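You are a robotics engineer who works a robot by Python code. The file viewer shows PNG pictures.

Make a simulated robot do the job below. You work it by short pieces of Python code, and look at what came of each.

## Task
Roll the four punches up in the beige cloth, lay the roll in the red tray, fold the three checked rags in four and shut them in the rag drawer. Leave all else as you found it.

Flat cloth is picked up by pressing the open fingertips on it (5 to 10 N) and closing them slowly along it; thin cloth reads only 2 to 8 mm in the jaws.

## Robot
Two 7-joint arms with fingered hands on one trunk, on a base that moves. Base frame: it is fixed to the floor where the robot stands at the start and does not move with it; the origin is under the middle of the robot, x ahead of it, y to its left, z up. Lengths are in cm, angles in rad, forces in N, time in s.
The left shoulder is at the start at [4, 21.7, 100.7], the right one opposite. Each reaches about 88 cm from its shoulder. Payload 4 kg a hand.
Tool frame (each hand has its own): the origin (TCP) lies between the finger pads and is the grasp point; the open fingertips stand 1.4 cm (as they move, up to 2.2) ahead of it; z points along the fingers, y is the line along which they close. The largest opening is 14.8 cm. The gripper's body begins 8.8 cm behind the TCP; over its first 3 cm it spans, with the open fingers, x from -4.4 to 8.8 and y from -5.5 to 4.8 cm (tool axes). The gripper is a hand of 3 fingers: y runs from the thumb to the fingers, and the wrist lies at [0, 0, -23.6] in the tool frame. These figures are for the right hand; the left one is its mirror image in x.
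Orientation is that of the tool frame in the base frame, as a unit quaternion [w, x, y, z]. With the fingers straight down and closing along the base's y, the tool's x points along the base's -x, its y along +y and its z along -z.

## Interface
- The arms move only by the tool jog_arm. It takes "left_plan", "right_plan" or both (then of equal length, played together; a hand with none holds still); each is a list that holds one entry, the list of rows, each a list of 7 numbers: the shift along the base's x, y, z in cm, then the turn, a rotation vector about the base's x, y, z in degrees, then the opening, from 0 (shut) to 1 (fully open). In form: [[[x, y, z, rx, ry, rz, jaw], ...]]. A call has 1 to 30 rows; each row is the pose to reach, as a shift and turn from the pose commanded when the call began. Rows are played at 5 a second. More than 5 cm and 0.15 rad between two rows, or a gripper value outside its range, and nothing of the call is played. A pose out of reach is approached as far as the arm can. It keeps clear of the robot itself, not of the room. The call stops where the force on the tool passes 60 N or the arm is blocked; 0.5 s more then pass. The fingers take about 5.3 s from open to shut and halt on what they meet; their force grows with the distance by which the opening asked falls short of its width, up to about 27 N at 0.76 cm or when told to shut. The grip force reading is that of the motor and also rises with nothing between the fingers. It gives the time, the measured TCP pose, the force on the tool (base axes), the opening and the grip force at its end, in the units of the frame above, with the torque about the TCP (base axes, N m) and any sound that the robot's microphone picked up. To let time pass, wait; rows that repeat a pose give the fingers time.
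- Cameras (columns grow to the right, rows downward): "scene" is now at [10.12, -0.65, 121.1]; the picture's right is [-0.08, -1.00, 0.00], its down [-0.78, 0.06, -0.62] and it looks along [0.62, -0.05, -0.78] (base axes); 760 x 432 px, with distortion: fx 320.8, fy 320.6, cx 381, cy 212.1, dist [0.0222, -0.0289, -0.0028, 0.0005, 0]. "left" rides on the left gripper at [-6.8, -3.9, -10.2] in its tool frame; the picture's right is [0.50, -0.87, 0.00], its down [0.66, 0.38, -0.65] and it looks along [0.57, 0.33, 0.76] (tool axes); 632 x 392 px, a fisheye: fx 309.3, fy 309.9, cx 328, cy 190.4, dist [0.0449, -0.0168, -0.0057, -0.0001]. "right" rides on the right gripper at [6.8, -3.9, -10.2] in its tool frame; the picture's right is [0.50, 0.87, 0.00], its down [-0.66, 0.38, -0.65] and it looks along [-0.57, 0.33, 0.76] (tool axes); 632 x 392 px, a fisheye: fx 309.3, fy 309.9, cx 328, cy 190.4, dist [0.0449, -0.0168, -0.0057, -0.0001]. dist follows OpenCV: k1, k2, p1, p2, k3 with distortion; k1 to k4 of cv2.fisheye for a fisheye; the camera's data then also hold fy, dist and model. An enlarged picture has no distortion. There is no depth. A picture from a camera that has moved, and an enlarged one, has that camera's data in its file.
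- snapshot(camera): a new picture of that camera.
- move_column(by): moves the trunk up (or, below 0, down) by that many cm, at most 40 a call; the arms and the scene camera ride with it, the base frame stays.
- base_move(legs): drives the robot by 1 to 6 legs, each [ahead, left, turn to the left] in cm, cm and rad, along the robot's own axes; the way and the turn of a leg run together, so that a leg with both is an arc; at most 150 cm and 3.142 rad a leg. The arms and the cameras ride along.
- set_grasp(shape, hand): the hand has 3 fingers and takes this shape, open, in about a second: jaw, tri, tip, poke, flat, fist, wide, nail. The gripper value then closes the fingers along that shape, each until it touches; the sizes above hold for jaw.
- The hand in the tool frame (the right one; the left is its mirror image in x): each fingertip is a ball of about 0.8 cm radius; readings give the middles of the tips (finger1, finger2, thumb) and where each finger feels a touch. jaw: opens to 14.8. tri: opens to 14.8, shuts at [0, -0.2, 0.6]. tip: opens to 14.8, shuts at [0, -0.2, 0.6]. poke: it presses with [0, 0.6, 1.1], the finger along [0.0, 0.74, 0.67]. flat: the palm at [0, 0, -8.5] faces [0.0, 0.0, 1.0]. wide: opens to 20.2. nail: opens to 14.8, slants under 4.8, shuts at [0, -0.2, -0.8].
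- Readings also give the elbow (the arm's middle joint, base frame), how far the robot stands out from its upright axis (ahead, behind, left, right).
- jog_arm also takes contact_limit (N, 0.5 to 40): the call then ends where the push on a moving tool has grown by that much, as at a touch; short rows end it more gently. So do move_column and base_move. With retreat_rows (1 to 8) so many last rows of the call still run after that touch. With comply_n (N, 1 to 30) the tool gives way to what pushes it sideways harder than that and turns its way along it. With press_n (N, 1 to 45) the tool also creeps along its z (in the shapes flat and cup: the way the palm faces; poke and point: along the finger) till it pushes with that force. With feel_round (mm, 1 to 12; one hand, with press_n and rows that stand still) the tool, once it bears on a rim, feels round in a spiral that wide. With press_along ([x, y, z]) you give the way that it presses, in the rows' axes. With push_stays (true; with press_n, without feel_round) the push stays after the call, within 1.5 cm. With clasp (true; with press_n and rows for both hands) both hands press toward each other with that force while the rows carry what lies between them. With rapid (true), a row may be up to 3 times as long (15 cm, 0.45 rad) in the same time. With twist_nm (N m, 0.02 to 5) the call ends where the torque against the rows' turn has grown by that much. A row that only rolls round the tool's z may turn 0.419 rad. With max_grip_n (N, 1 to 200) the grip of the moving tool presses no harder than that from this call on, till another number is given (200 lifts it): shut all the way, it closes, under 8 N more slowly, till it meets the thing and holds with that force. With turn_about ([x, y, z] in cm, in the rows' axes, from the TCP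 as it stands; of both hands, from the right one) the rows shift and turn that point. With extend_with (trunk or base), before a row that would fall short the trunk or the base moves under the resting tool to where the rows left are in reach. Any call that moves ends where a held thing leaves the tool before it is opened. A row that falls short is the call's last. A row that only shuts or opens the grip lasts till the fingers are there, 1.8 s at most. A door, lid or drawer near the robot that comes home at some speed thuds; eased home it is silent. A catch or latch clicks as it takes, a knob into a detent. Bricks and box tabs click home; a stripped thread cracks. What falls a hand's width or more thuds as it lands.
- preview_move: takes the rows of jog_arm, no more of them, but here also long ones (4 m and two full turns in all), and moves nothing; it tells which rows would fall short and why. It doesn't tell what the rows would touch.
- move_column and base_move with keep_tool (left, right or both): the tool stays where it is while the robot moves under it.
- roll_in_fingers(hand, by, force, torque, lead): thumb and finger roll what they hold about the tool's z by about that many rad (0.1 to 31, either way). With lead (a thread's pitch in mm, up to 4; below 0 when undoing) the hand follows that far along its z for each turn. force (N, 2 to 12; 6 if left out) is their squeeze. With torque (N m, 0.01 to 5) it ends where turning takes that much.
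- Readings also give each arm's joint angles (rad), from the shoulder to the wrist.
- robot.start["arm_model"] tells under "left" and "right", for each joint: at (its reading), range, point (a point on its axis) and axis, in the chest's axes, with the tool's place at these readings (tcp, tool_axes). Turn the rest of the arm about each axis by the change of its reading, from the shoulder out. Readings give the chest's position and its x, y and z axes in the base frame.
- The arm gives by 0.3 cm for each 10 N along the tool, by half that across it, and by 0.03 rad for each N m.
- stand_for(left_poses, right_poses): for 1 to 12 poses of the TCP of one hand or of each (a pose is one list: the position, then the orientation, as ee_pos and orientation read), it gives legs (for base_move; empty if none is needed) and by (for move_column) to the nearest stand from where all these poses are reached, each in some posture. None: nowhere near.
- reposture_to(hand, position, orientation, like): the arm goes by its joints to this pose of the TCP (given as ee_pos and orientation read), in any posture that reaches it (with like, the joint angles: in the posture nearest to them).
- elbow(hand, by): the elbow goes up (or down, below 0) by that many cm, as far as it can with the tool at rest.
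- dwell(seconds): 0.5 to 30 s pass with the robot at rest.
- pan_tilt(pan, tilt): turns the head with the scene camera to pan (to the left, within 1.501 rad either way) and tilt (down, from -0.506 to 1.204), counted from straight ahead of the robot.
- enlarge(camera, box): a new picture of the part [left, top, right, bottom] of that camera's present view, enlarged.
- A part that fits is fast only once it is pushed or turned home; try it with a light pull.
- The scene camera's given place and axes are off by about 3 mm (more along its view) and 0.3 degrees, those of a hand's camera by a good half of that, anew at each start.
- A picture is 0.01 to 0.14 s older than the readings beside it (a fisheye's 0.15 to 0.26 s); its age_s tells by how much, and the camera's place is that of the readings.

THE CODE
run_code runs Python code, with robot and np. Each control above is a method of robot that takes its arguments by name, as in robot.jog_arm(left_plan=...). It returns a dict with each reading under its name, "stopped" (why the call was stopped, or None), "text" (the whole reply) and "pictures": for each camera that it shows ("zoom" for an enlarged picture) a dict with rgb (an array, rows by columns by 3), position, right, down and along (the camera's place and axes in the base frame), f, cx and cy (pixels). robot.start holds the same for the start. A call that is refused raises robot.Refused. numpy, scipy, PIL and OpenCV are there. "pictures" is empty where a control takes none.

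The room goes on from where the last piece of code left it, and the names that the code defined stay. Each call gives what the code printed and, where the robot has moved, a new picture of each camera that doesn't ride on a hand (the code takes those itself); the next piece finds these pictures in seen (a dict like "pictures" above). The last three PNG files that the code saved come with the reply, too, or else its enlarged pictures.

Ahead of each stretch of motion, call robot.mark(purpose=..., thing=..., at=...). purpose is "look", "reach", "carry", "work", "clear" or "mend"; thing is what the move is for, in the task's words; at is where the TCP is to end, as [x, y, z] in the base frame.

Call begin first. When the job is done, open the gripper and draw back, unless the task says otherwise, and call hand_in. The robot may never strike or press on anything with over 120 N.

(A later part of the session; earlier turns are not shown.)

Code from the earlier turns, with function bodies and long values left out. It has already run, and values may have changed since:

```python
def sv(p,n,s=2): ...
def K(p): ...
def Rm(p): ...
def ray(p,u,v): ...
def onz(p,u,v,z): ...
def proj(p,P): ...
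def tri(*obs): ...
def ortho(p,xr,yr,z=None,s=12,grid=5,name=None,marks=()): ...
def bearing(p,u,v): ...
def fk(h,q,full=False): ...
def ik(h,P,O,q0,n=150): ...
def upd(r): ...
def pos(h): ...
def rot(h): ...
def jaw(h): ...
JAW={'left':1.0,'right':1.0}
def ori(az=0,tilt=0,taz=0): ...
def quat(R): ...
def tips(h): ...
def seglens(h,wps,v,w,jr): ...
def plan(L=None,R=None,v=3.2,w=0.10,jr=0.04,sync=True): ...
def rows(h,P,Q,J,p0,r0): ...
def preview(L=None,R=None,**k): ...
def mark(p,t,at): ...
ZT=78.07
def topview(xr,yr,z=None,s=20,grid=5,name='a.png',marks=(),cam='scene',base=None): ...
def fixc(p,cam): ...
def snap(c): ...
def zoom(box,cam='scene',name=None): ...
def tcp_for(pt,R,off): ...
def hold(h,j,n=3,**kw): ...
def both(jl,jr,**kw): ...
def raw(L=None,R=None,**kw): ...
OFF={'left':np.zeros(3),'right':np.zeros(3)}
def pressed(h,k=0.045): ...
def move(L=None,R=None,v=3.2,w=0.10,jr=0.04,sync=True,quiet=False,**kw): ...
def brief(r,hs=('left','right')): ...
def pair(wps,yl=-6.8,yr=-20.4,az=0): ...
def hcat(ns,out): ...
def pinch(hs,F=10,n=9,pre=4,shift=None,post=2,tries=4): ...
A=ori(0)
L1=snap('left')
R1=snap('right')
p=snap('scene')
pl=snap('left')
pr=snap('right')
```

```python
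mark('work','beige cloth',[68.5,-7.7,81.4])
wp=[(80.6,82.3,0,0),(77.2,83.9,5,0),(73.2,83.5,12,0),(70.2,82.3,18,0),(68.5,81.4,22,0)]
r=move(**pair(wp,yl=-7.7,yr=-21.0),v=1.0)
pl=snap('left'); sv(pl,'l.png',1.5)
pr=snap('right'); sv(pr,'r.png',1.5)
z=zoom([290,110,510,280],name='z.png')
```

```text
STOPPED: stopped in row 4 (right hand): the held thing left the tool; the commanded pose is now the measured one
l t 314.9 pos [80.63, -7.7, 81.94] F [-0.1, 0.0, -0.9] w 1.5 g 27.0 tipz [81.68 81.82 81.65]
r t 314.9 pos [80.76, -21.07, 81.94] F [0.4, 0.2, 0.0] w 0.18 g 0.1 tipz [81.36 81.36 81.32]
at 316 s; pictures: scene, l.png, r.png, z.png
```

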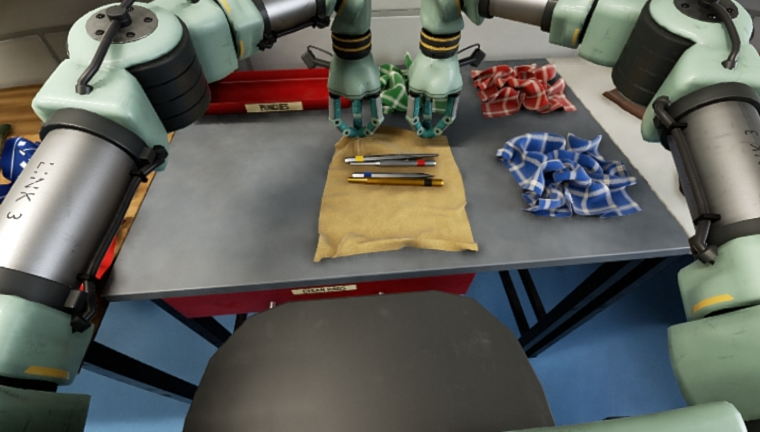

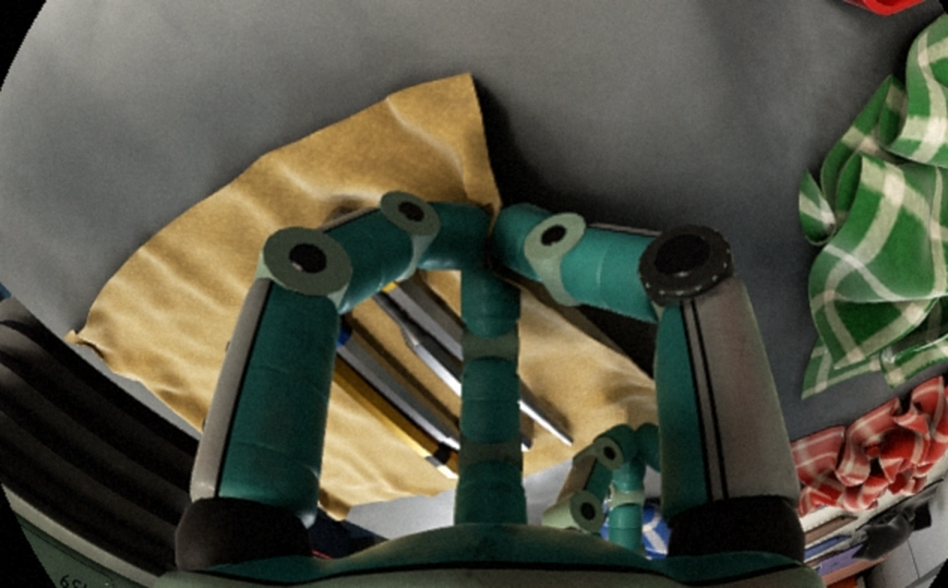

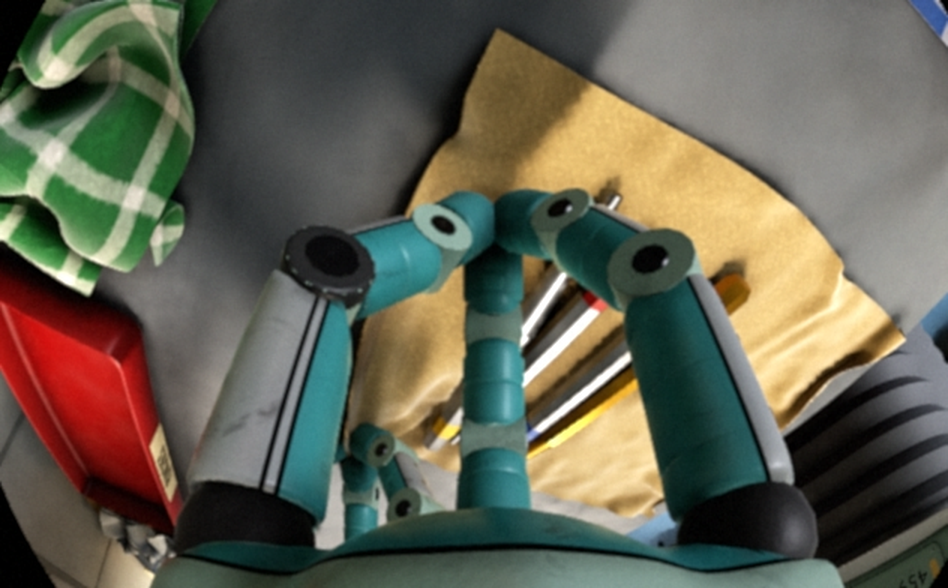

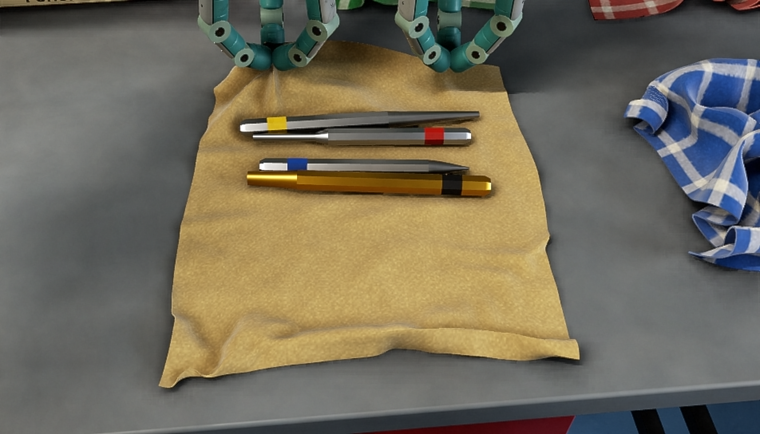

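```python
pr=snap('right')
ortho(pr,(72,88),(-32,-10),ZT+0.2,30,2,'a.png',[(81.3,-21.3)])
topview((66,88),(-32,2),ZT+0.2,25,2,'b.png')
```

```text
at 318 s; pictures: a.png, b.png
```

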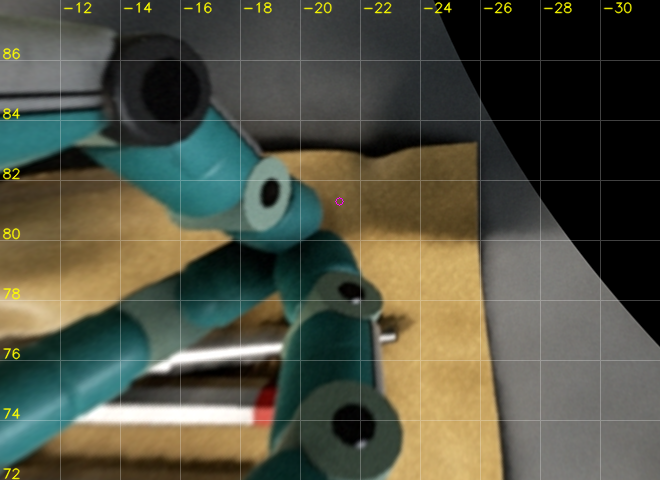

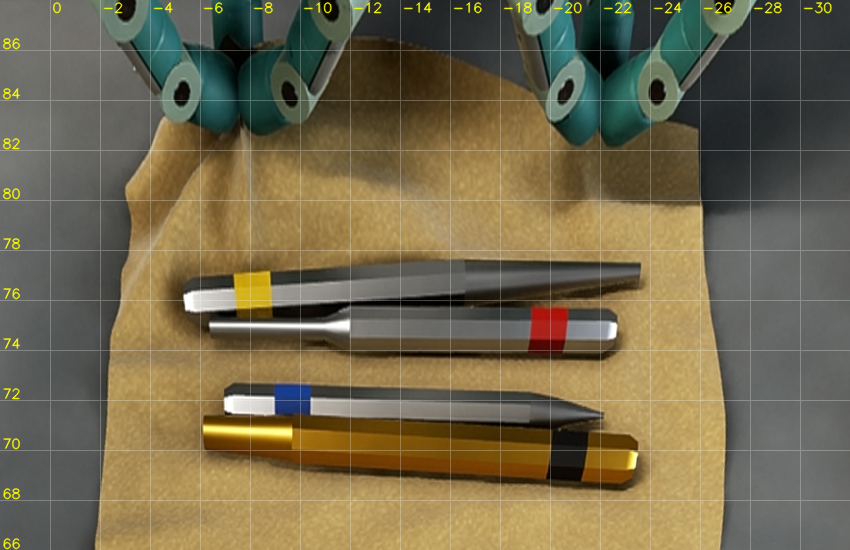

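```python
mark('mend','beige cloth',[80.9,-21.2,79.6])
JAW['right']=0.03
move(R=[([80.9,-21.2,81.2],ori(0),0.30,7),([80.9,-21.2,79.6],ori(0),0.31,2)],v=1.2)
r=pinch(['right'],n=11)
pr=snap('right'); sv(pr,'r.png',1.5)
z=zoom([290,110,510,280],name='z.png')
```

```text
r t 320.8 pos [80.87, -21.24, 79.6] F [0.4, 0.3, 0.8] w 4.44 g 0.0 tipz [79.   78.99 79.  ]
right_touch: [-, -, [-0.06, -1.05, 1.07]]
r t 326.8 pos [81.01, -21.2, 79.13] F [1.7, 0.5, 10.4] w 1.65 g 27.3 tipz [79.02 79.03 79.  ]
right [[0.62, 0.39, 0.11], [-0.56, 0.4, 0.1], [0.02, -0.94, 0.14]]
at 327 s; pictures: scene, r.png, z.png
```

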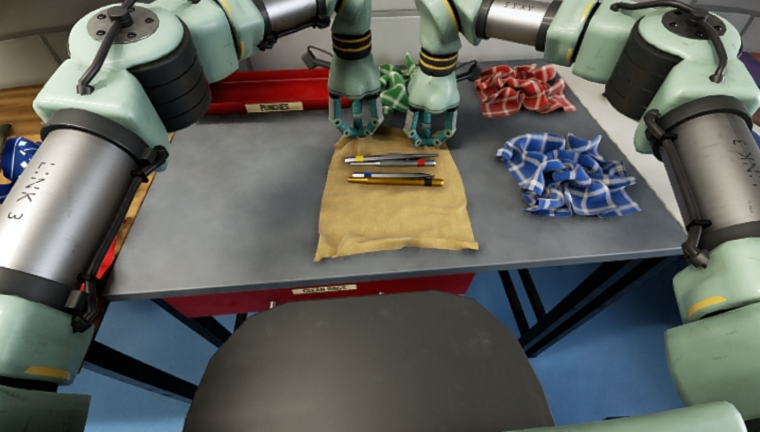

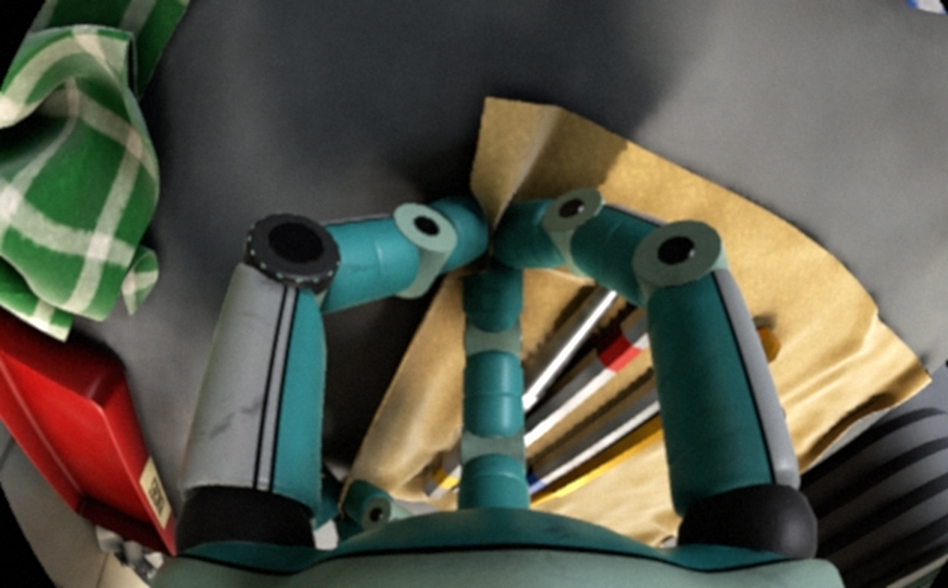

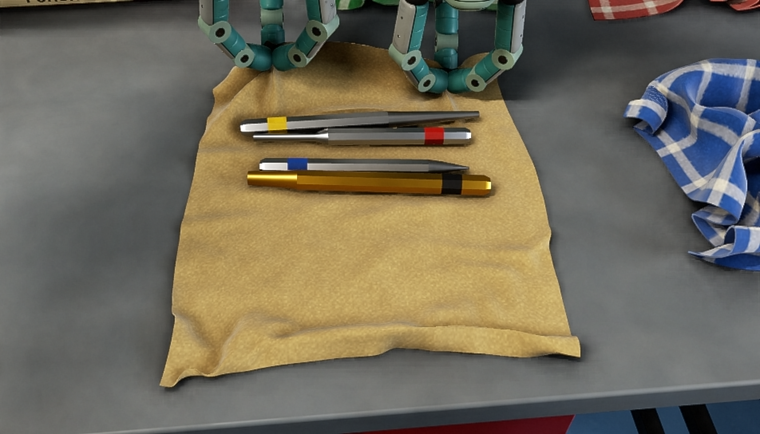

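```python
mark('work','beige cloth',[69.5,-7.7,82.0])
wp=[(79.6,82.4,0,0),(76.8,83.5,5,0),(73.2,83.3,12,0),(69.8,82.2,18,0)]
r=move(**pair(wp,yl=-7.7,yr=-21.2),v=1.0)
pl=snap('left'); sv(pl,'l.png',1.5)
pr=snap('right'); sv(pr,'r.png',1.5)
z=zoom([290,110,510,280],name='z.png')
```

```text
l t 330.8 pos [69.81, -7.62, 82.19] F [1.0, 0.2, -1.5] w 1.43 g 27.4 tipz [81.84 81.93 82.21]
r t 330.8 pos [69.67, -21.17, 82.21] F [0.3, -0.6, 1.0] w 1.61 g 26.9 tipz [81.98 81.99 82.36]
at 332 s; pictures: scene, l.png, r.png, z.png
```

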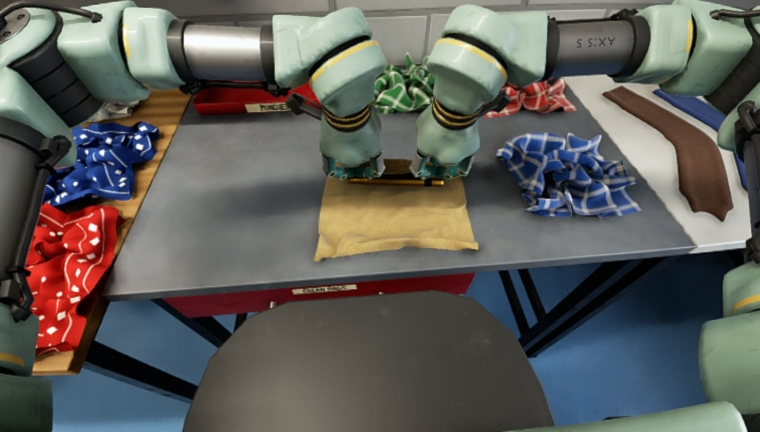

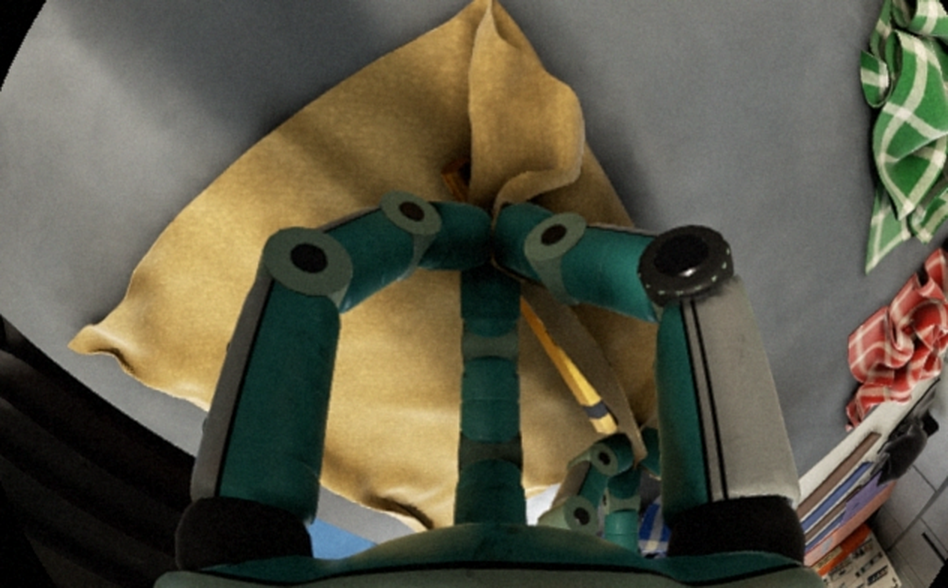

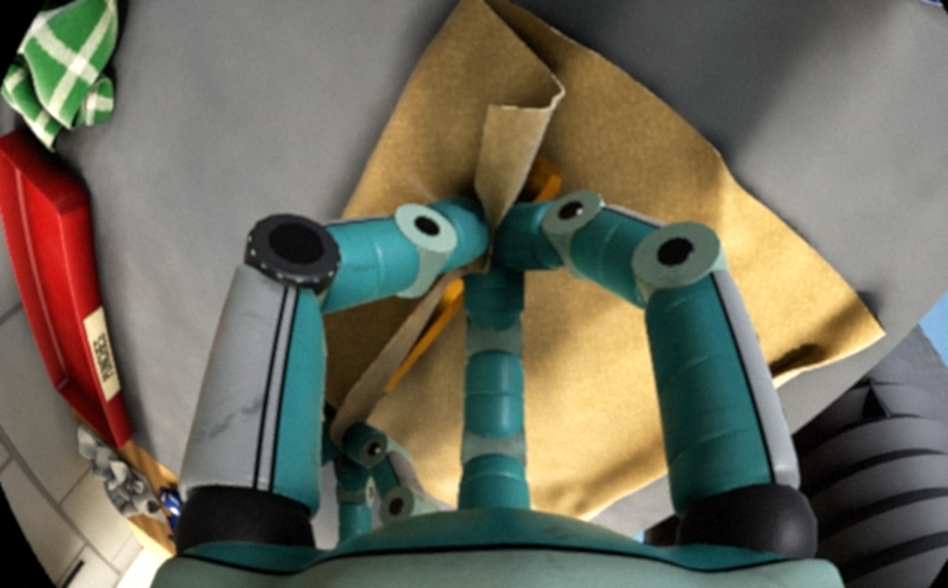

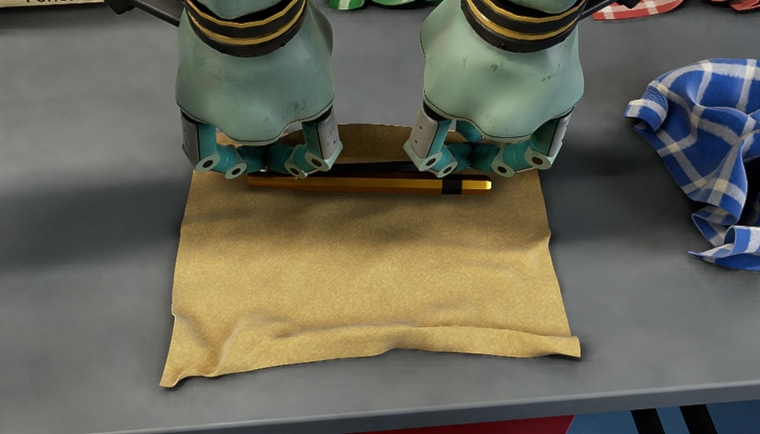

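```python
ortho(pl,(62,82),(-16,2),ZT+0.8,25,2,'a.png')
ortho(pr,(62,82),(-32,-14),ZT+0.8,25,2,'b.png')
hcat(['a.png','b.png'],'c.png')
topview((62,82),(-32,2),ZT+0.8,25,2,'d.png')
import os; os.remove('a.png'); os.remove('b.png')
```

```text
at 334 s; pictures: c.png, d.png
```

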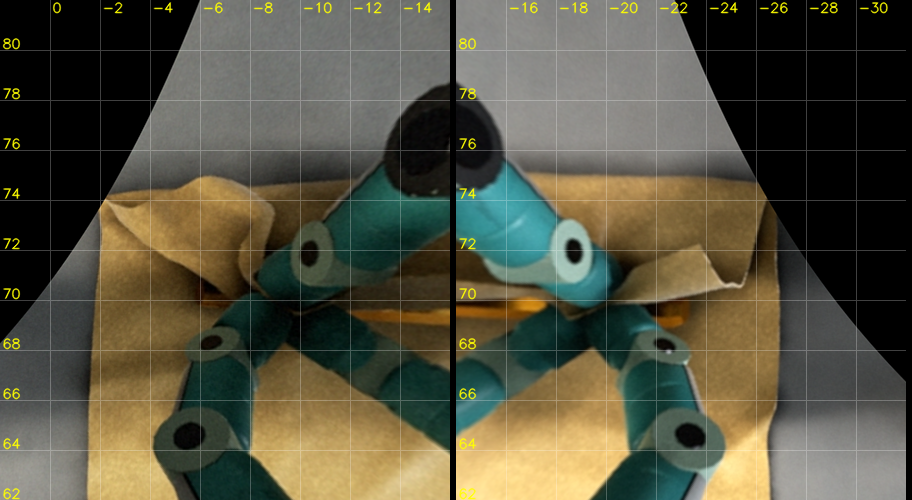

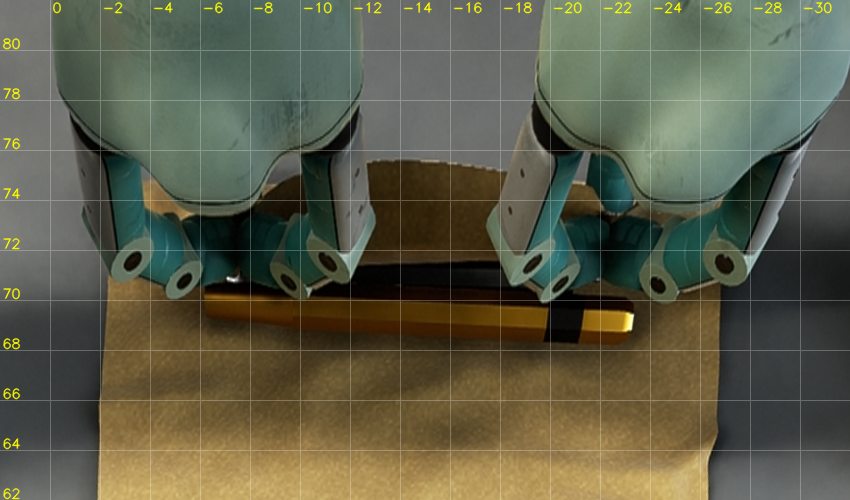

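```python
mark('work','beige cloth',[66.2,-7.7,80.2])
r=move(L=[([67.8,-7.5,81.3],ori(0,22,0),0),([66.4,-7.4,80.3],ori(0,24,0),0)],R=[([67.5,-21.4,81.3],ori(0,22,0),0),([66.0,-21.5,80.3],ori(0,24,0),0)],v=0.8)
pl=snap('left'); sv(pl,'l.png',1.5)
pr=snap('right'); sv(pr,'r.png',1.5)
z=zoom([290,110,510,280],name='z.png')
```

```text
l t 336.0 pos [66.39, -7.52, 80.39] F [1.1, -2.7, -1.3] w 1.43 g 27.0 tipz [80.01 80.09 80.51]
r t 336.0 pos [66.03, -21.43, 80.33] F [0.2, 2.0, 1.0] w 1.61 g 26.9 tipz [80.06 80.08 80.59]
at 337 s; pictures: scene, l.png, r.png, z.png
```

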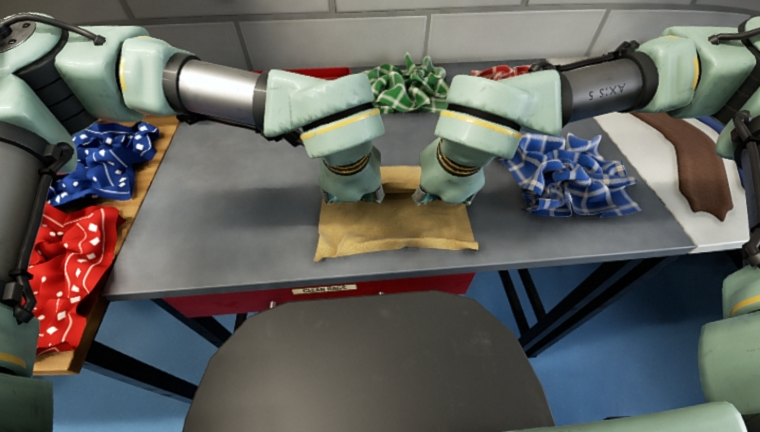

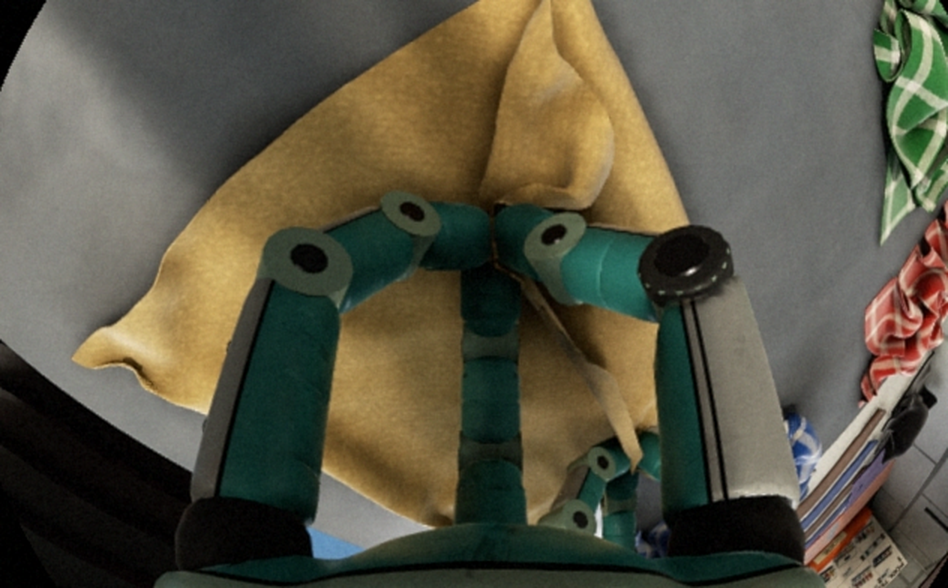

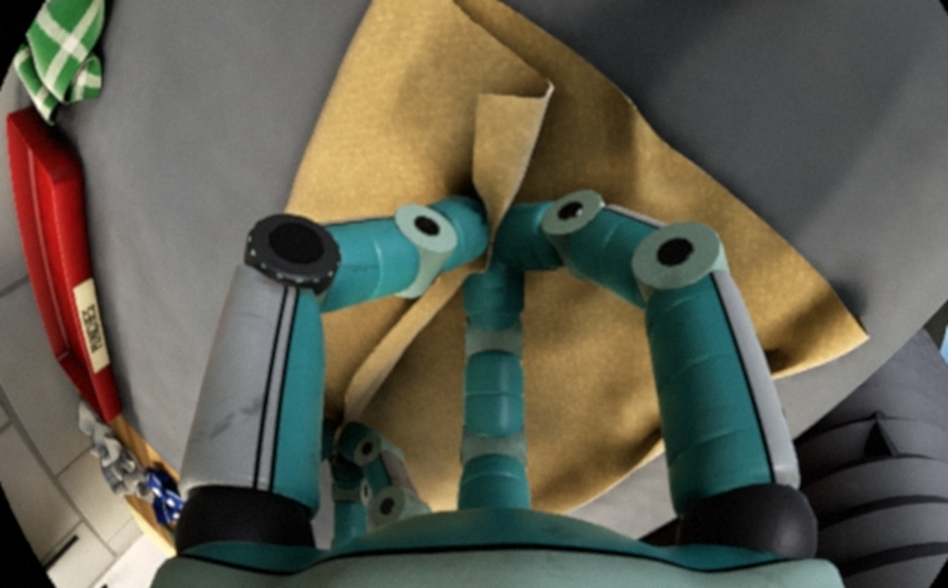

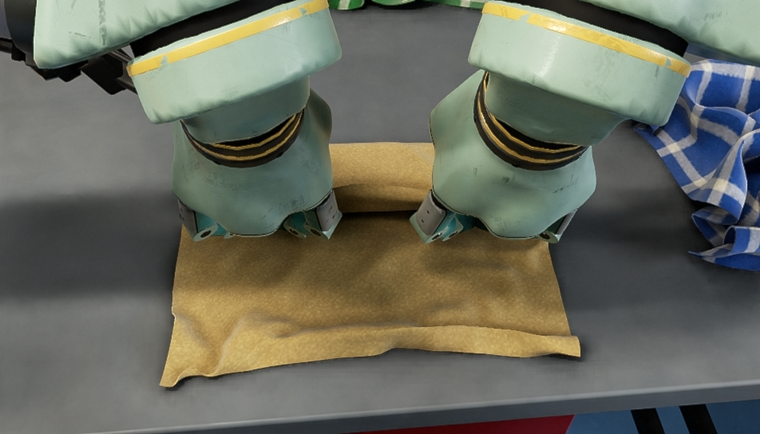

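```python
zz,_=topview((48,78),(-32,4),ZT+0.3,25,2,'d.png')
print(preview(L=[([57,-6.5,84],ori(60),0.3),([57,-6.5,79.6],ori(60),0.3)],R=[([57,-22.5,84],ori(-60),0.3),([57,-22.5,79.6],ori(-60),0.3)])['text'][:0])
mark('clear','beige cloth',[62.5,-7.4,82.5])
JAW['left']=JAW['right']=0.08
r=move(L=[([65.6,-7.4,79.9],ori(0,22,0),0.16,3),([63.6,-7.3,79.75],ori(0,10,0),0.22,3),([62,-7.2,80.0],ori(0,2,0),0.24,2),([60,-7.0,83],ori(10),0.28,3)],
       R=[([65.2,-21.5,79.9],ori(0,22,0),0.16,3),([63.2,-21.6,79.75],ori(0,10,0),0.22,3),([61.6,-21.7,80.0],ori(0,2,0),0.24,2),([60,-22,83],ori(-10),0.28,3)],v=1.0)
pl=snap('left'); sv(pl,'l.png',1.5)
pr=snap('right'); sv(pr,'r.png',1.5)
```

```text
16 rows: every row is in reach
left fingertips at the last pose, as now bent (base frame): [[56.3, -6.3, 79.3], [57.4, -7.1, 79.3], [57.5, -5.6, 79.2]]
right fingertips at the last pose, as now bent (base frame): [[56.3, -22.5, 79.5], [57.2, -21.9, 79.5], [57.4, -23.4, 79.4]]

l t 342.9 pos [59.97, -6.89, 82.91] F [0.2, 0.3, -1.0] w 4.03 g 0.0 tipz [82.33 82.31 82.31]
r t 342.9 pos [59.98, -22.06, 82.94] F [0.4, 0.6, -0.1] w 4.07 g 0.0 tipz [82.28 82.29 82.31]
at 343 s; pictures: scene, d.png, l.png, r.png
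```

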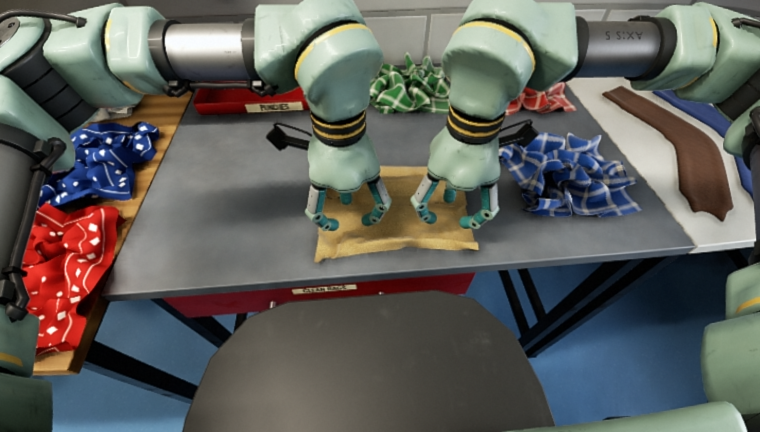

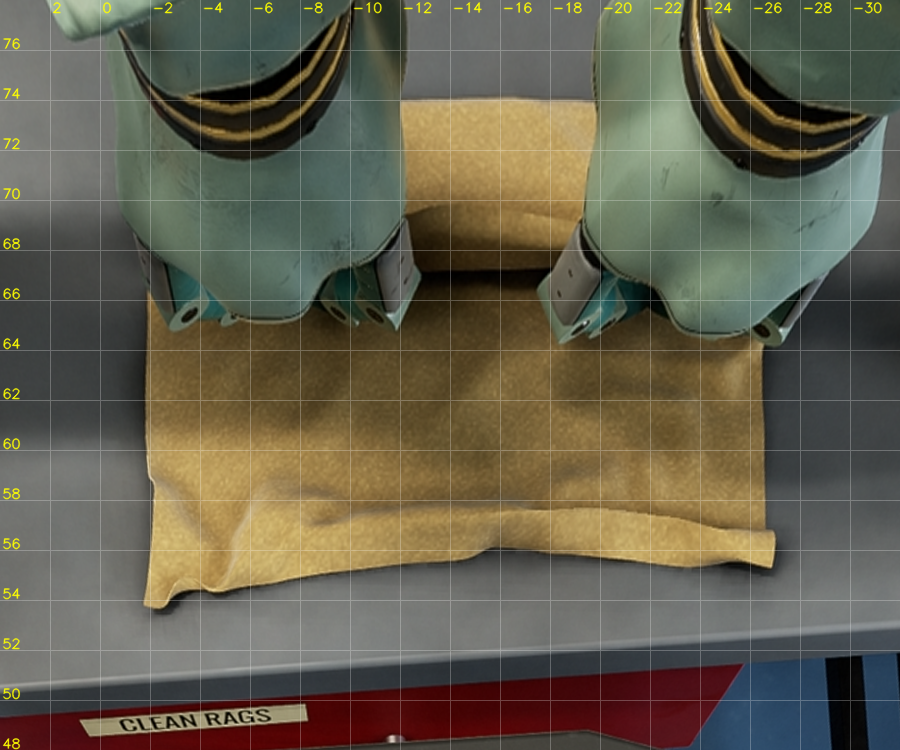

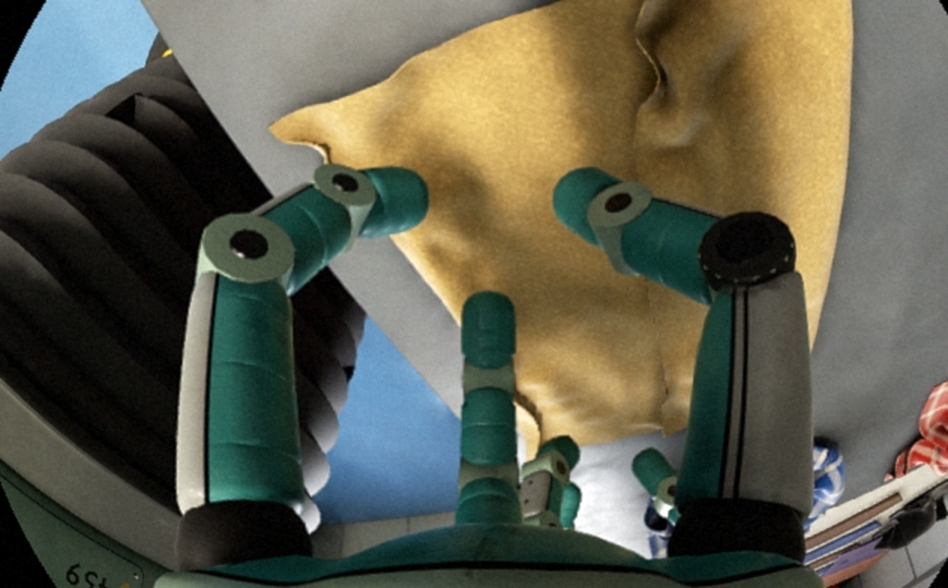

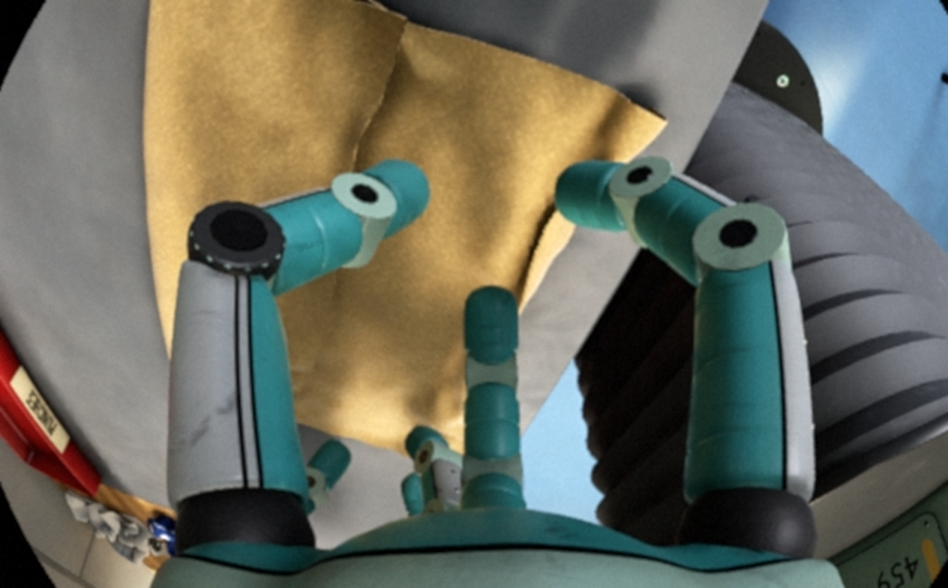

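```python
ortho(pl,(50,78),(-16,2),ZT+0.3,22,2,'a.png')
ortho(pr,(50,78),(-32,-14),ZT+0.3,22,2,'b.png')
hcat(['a.png','b.png'],'c.png')
topview((50,78),(-32,2),ZT+0.3,25,2,'d.png')
os.remove('a.png'); os.remove('b.png')
```

```text
at 343 s; pictures: c.png, d.png
```

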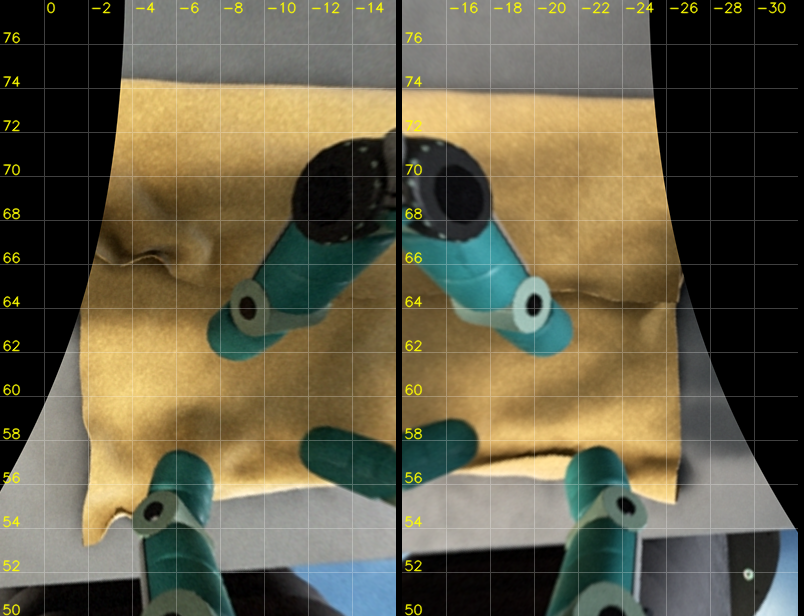

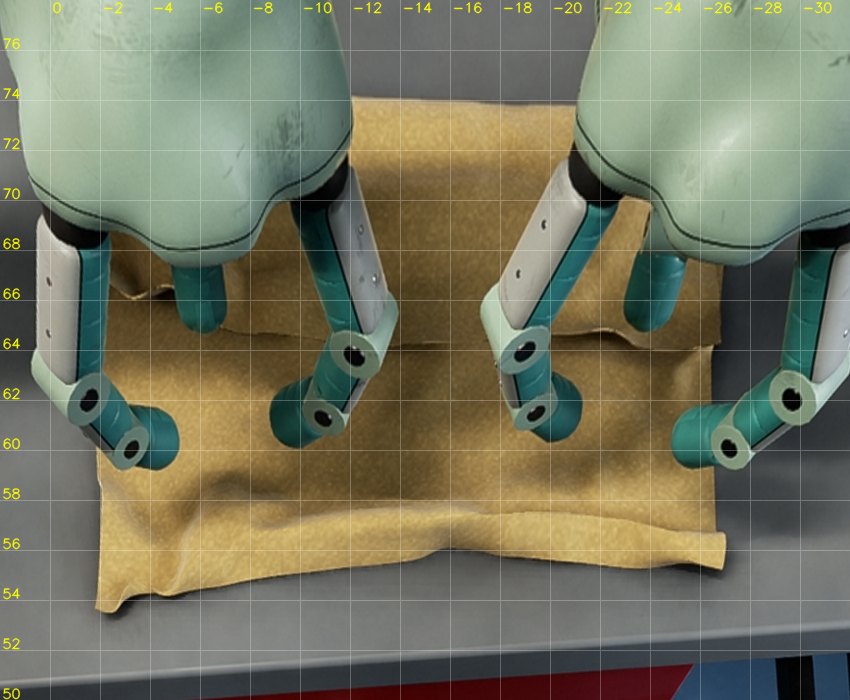

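```python
mark('reach','beige cloth',[56.7,-6.8,79.6])
r=move(L=[([57.2,-6.8,82.2],ori(55),0.31),([56.7,-6.8,79.6],ori(60),0.31,3)],R=[([57.6,-21.9,82.2],ori(-55),0.31),([57.2,-21.9,79.65],ori(-60),0.31,3)],v=1.2,w=0.13)
mark('work','beige cloth',[56.7,-6.8,79.3])
r=pinch(['left','right'],n=11)
pl=snap('left'); sv(pl,'l.png',1.5)
pr=snap('right'); sv(pr,'r.png',1.5)
z=zoom([290,110,510,280],name='z.png')
```

```text
left_touch: [[-2.82, 1.27, 1.61], -, -]
l t 346.7 pos [56.76, -6.81, 79.61] F [-0.5, 0.1, 0.9] w 4.47 g 0.0 tipz [78.98 79.04 79.02]
r t 346.7 pos [57.1, -21.95, 79.7] F [0.8, 0.3, -0.2] w 4.42 g 0.0 tipz [79.16 79.02 79.13]
left_touch: [-, -, [-0.08, -0.89, 1.1]]
l t 353.5 pos [56.8, -6.81, 79.15] F [0.7, 1.9, 10.0] w 1.76 g 26.8 tipz [79.   79.04 79.  ]
r t 353.5 pos [57.17, -21.93, 79.1] F [1.3, -0.1, 10.2] w 1.63 g 26.7 tipz [79.01 79.02 78.99]
left [[-0.65, 0.29, 0.15], [0.45, 0.4, 0.11], [-0.01, -0.93, 0.15]]
right [[0.64, 0.36, 0.09], [-0.55, 0.27, 0.08], [-0.06, -0.79, 0.11]]
at 354 s; pictures: scene, l.png, r.png, z.png
```

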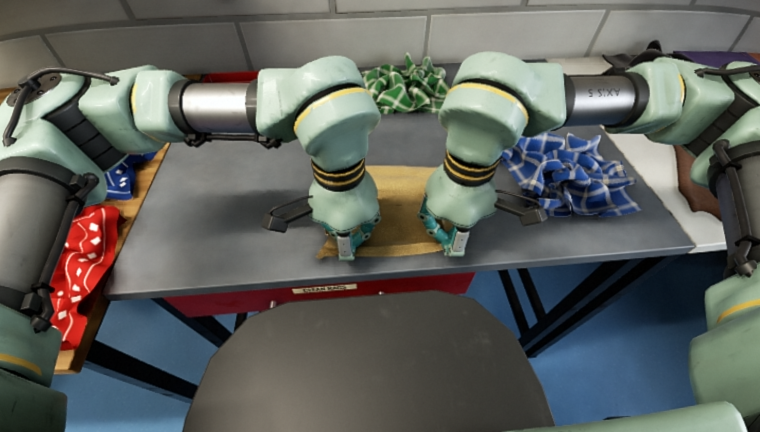

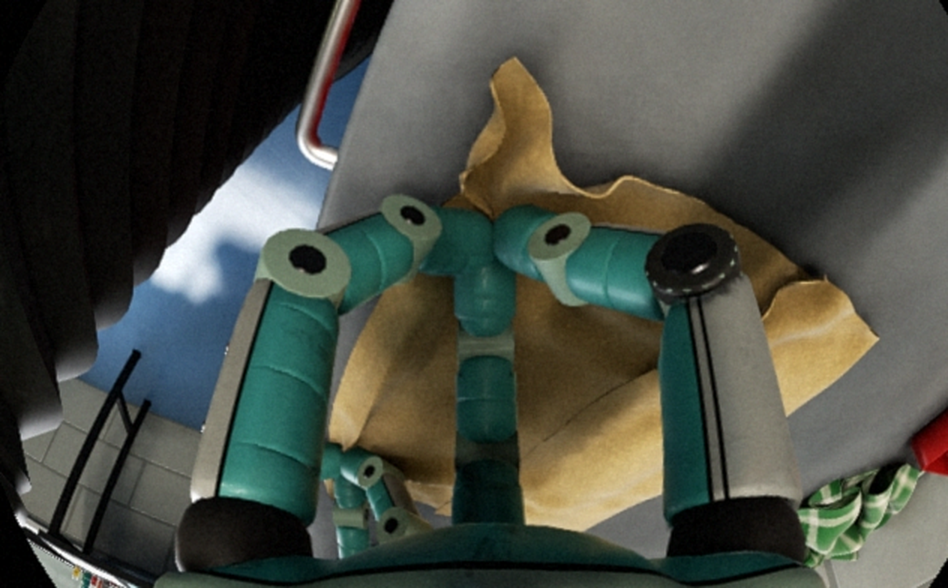

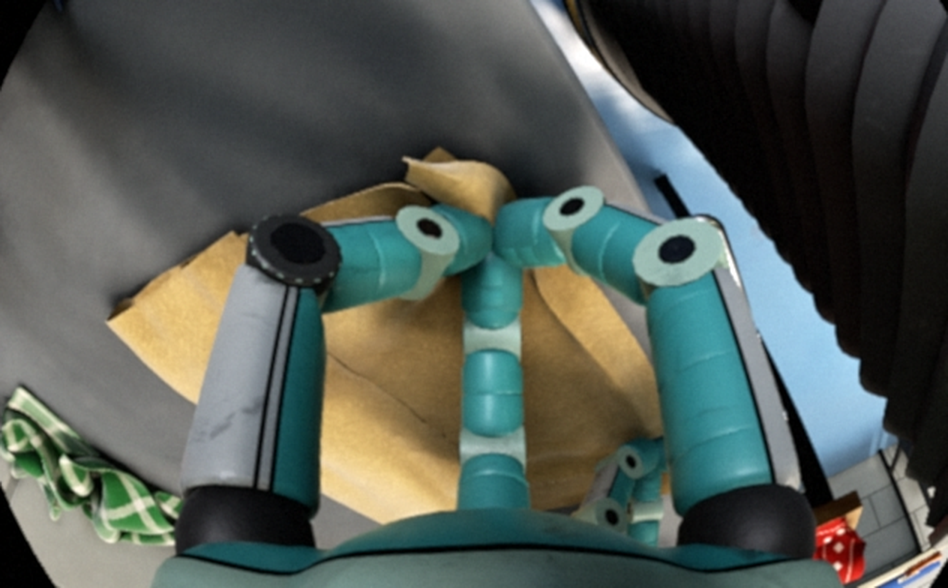

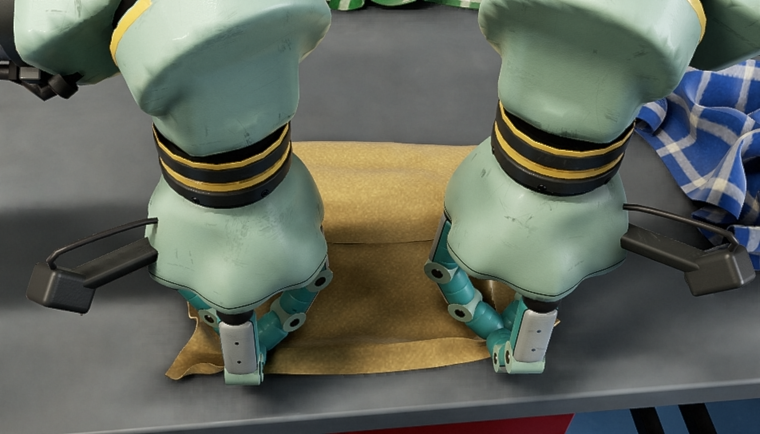

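```python
mark('work','beige cloth',[76.0,-6.8,82.6])
wp=[(58.8,82.6),(63,86.0),(69,87.2),(73.5,85.4),(76,82.7)]
r=move(L=[([x,-6.8,z],ori(60),0) for x,z in wp],R=[([x,-21.9,z],ori(-60),0) for x,z in wp],v=1.4)
pl=snap('left'); sv(pl,'l.png',1.5)
pr=snap('right'); sv(pr,'r.png',1.5)
z=zoom([290,110,510,280],name='z.png')
```

```text
l t 358.6 pos [76.02, -6.79, 82.73] F [-0.6, 0.0, -0.1] w 1.74 g 26.3 tipz [82.58 82.62 82.58]
r t 358.6 pos [76.02, -21.91, 82.75] F [0.6, 0.2, 0.4] w 1.32 g 27.2 tipz [82.62 82.65 82.5 ]
at 360 s; pictures: scene, l.png, r.png, z.png
```

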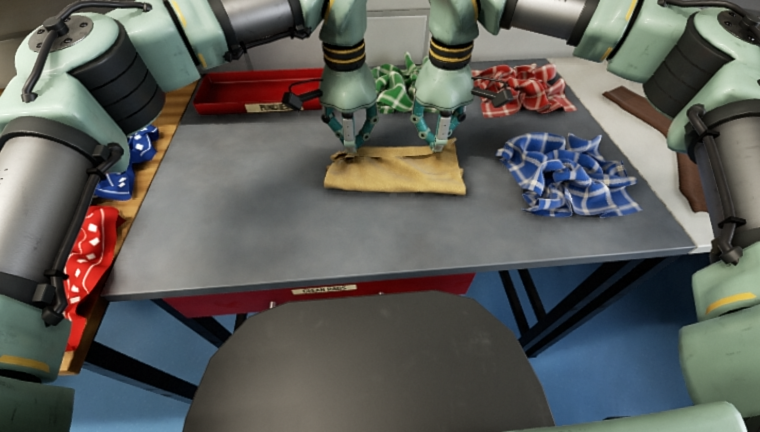

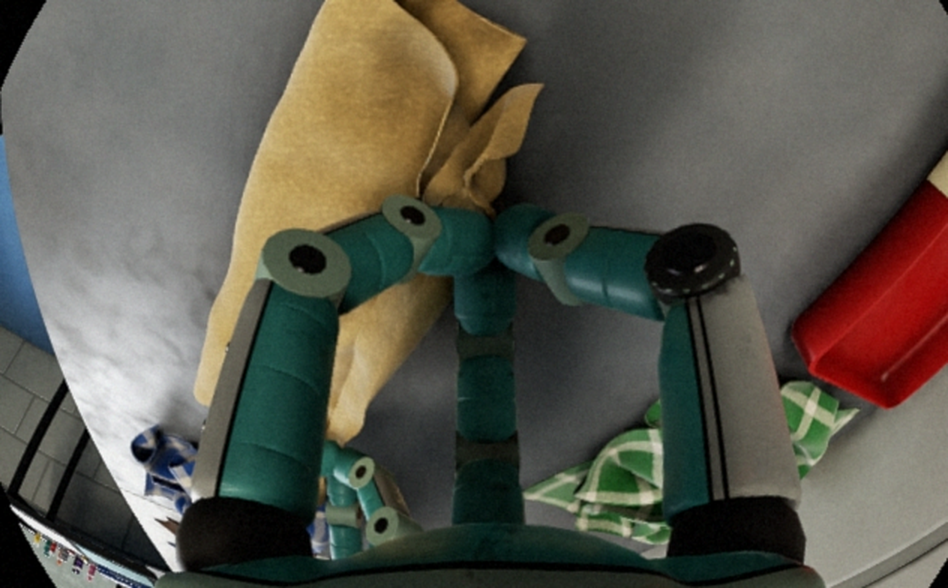

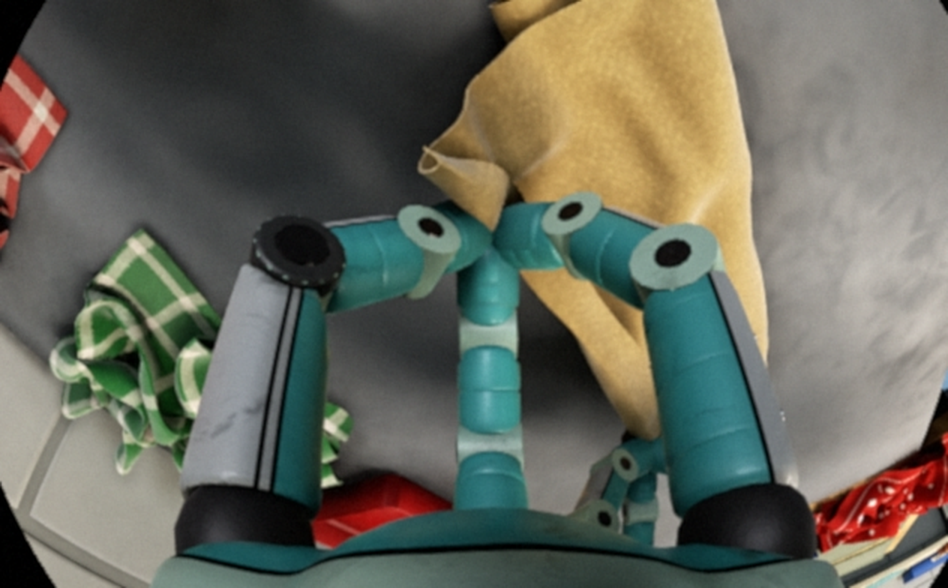

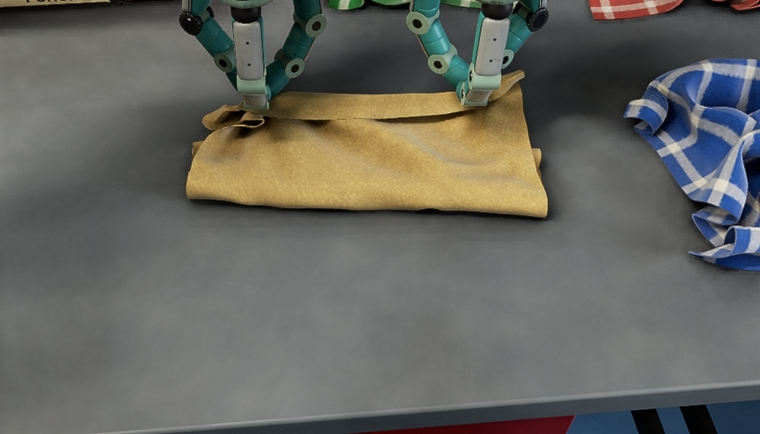

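```python
ortho(pl,(62,84),(-16,2),ZT+1,22,2,'a.png')
ortho(pr,(62,84),(-32,-14),ZT+1,22,2,'b.png')
hcat(['a.png','b.png'],'c.png')
topview((62,84),(-32,2),ZT+1,25,2,'d.png')
os.remove('a.png'); os.remove('b.png')
```

```text
at 362 s; pictures: c.png, d.png
```

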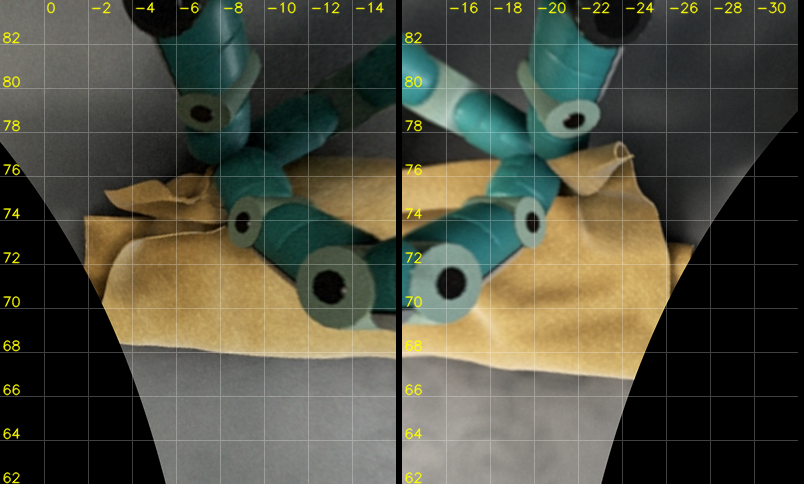

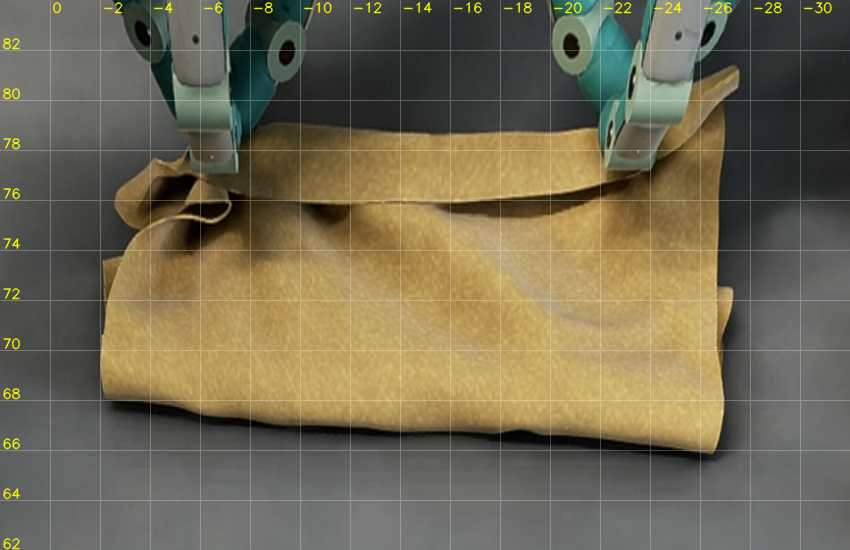

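```python
mark('work','beige cloth',[79.0,-6.8,80.1])
r=move(L=[([77.8,-6.8,81.4],ori(60),0),([79.0,-6.8,80.2],ori(60),0)],R=[([78.6,-21.9,81.4],ori(-60),0),([80.2,-21.9,80.2],ori(-60),0)],v=0.8)
pl=snap('left'); pr=snap('right')
ortho(pl,(62,84),(-16,2),ZT+1,22,2,'a.png')
ortho(pr,(62,84),(-32,-14),ZT+1,22,2,'b.png')
hcat(['a.png','b.png'],'c.png')
topview((62,84),(-32,2),ZT+1,25,2,'d.png')
os.remove('a.png'); os.remove('b.png')
```

```text
l t 364.0 pos [78.97, -6.84, 80.23] F [-1.4, 0.2, 0.0] w 1.72 g 26.6 tipz [80.08 80.12 80.08]
r t 364.0 pos [80.17, -21.89, 80.22] F [0.2, 0.8, 0.0] w 1.3 g 26.6 tipz [80.09 80.12 79.97]
at 365 s; pictures: scene, c.png, d.png
```

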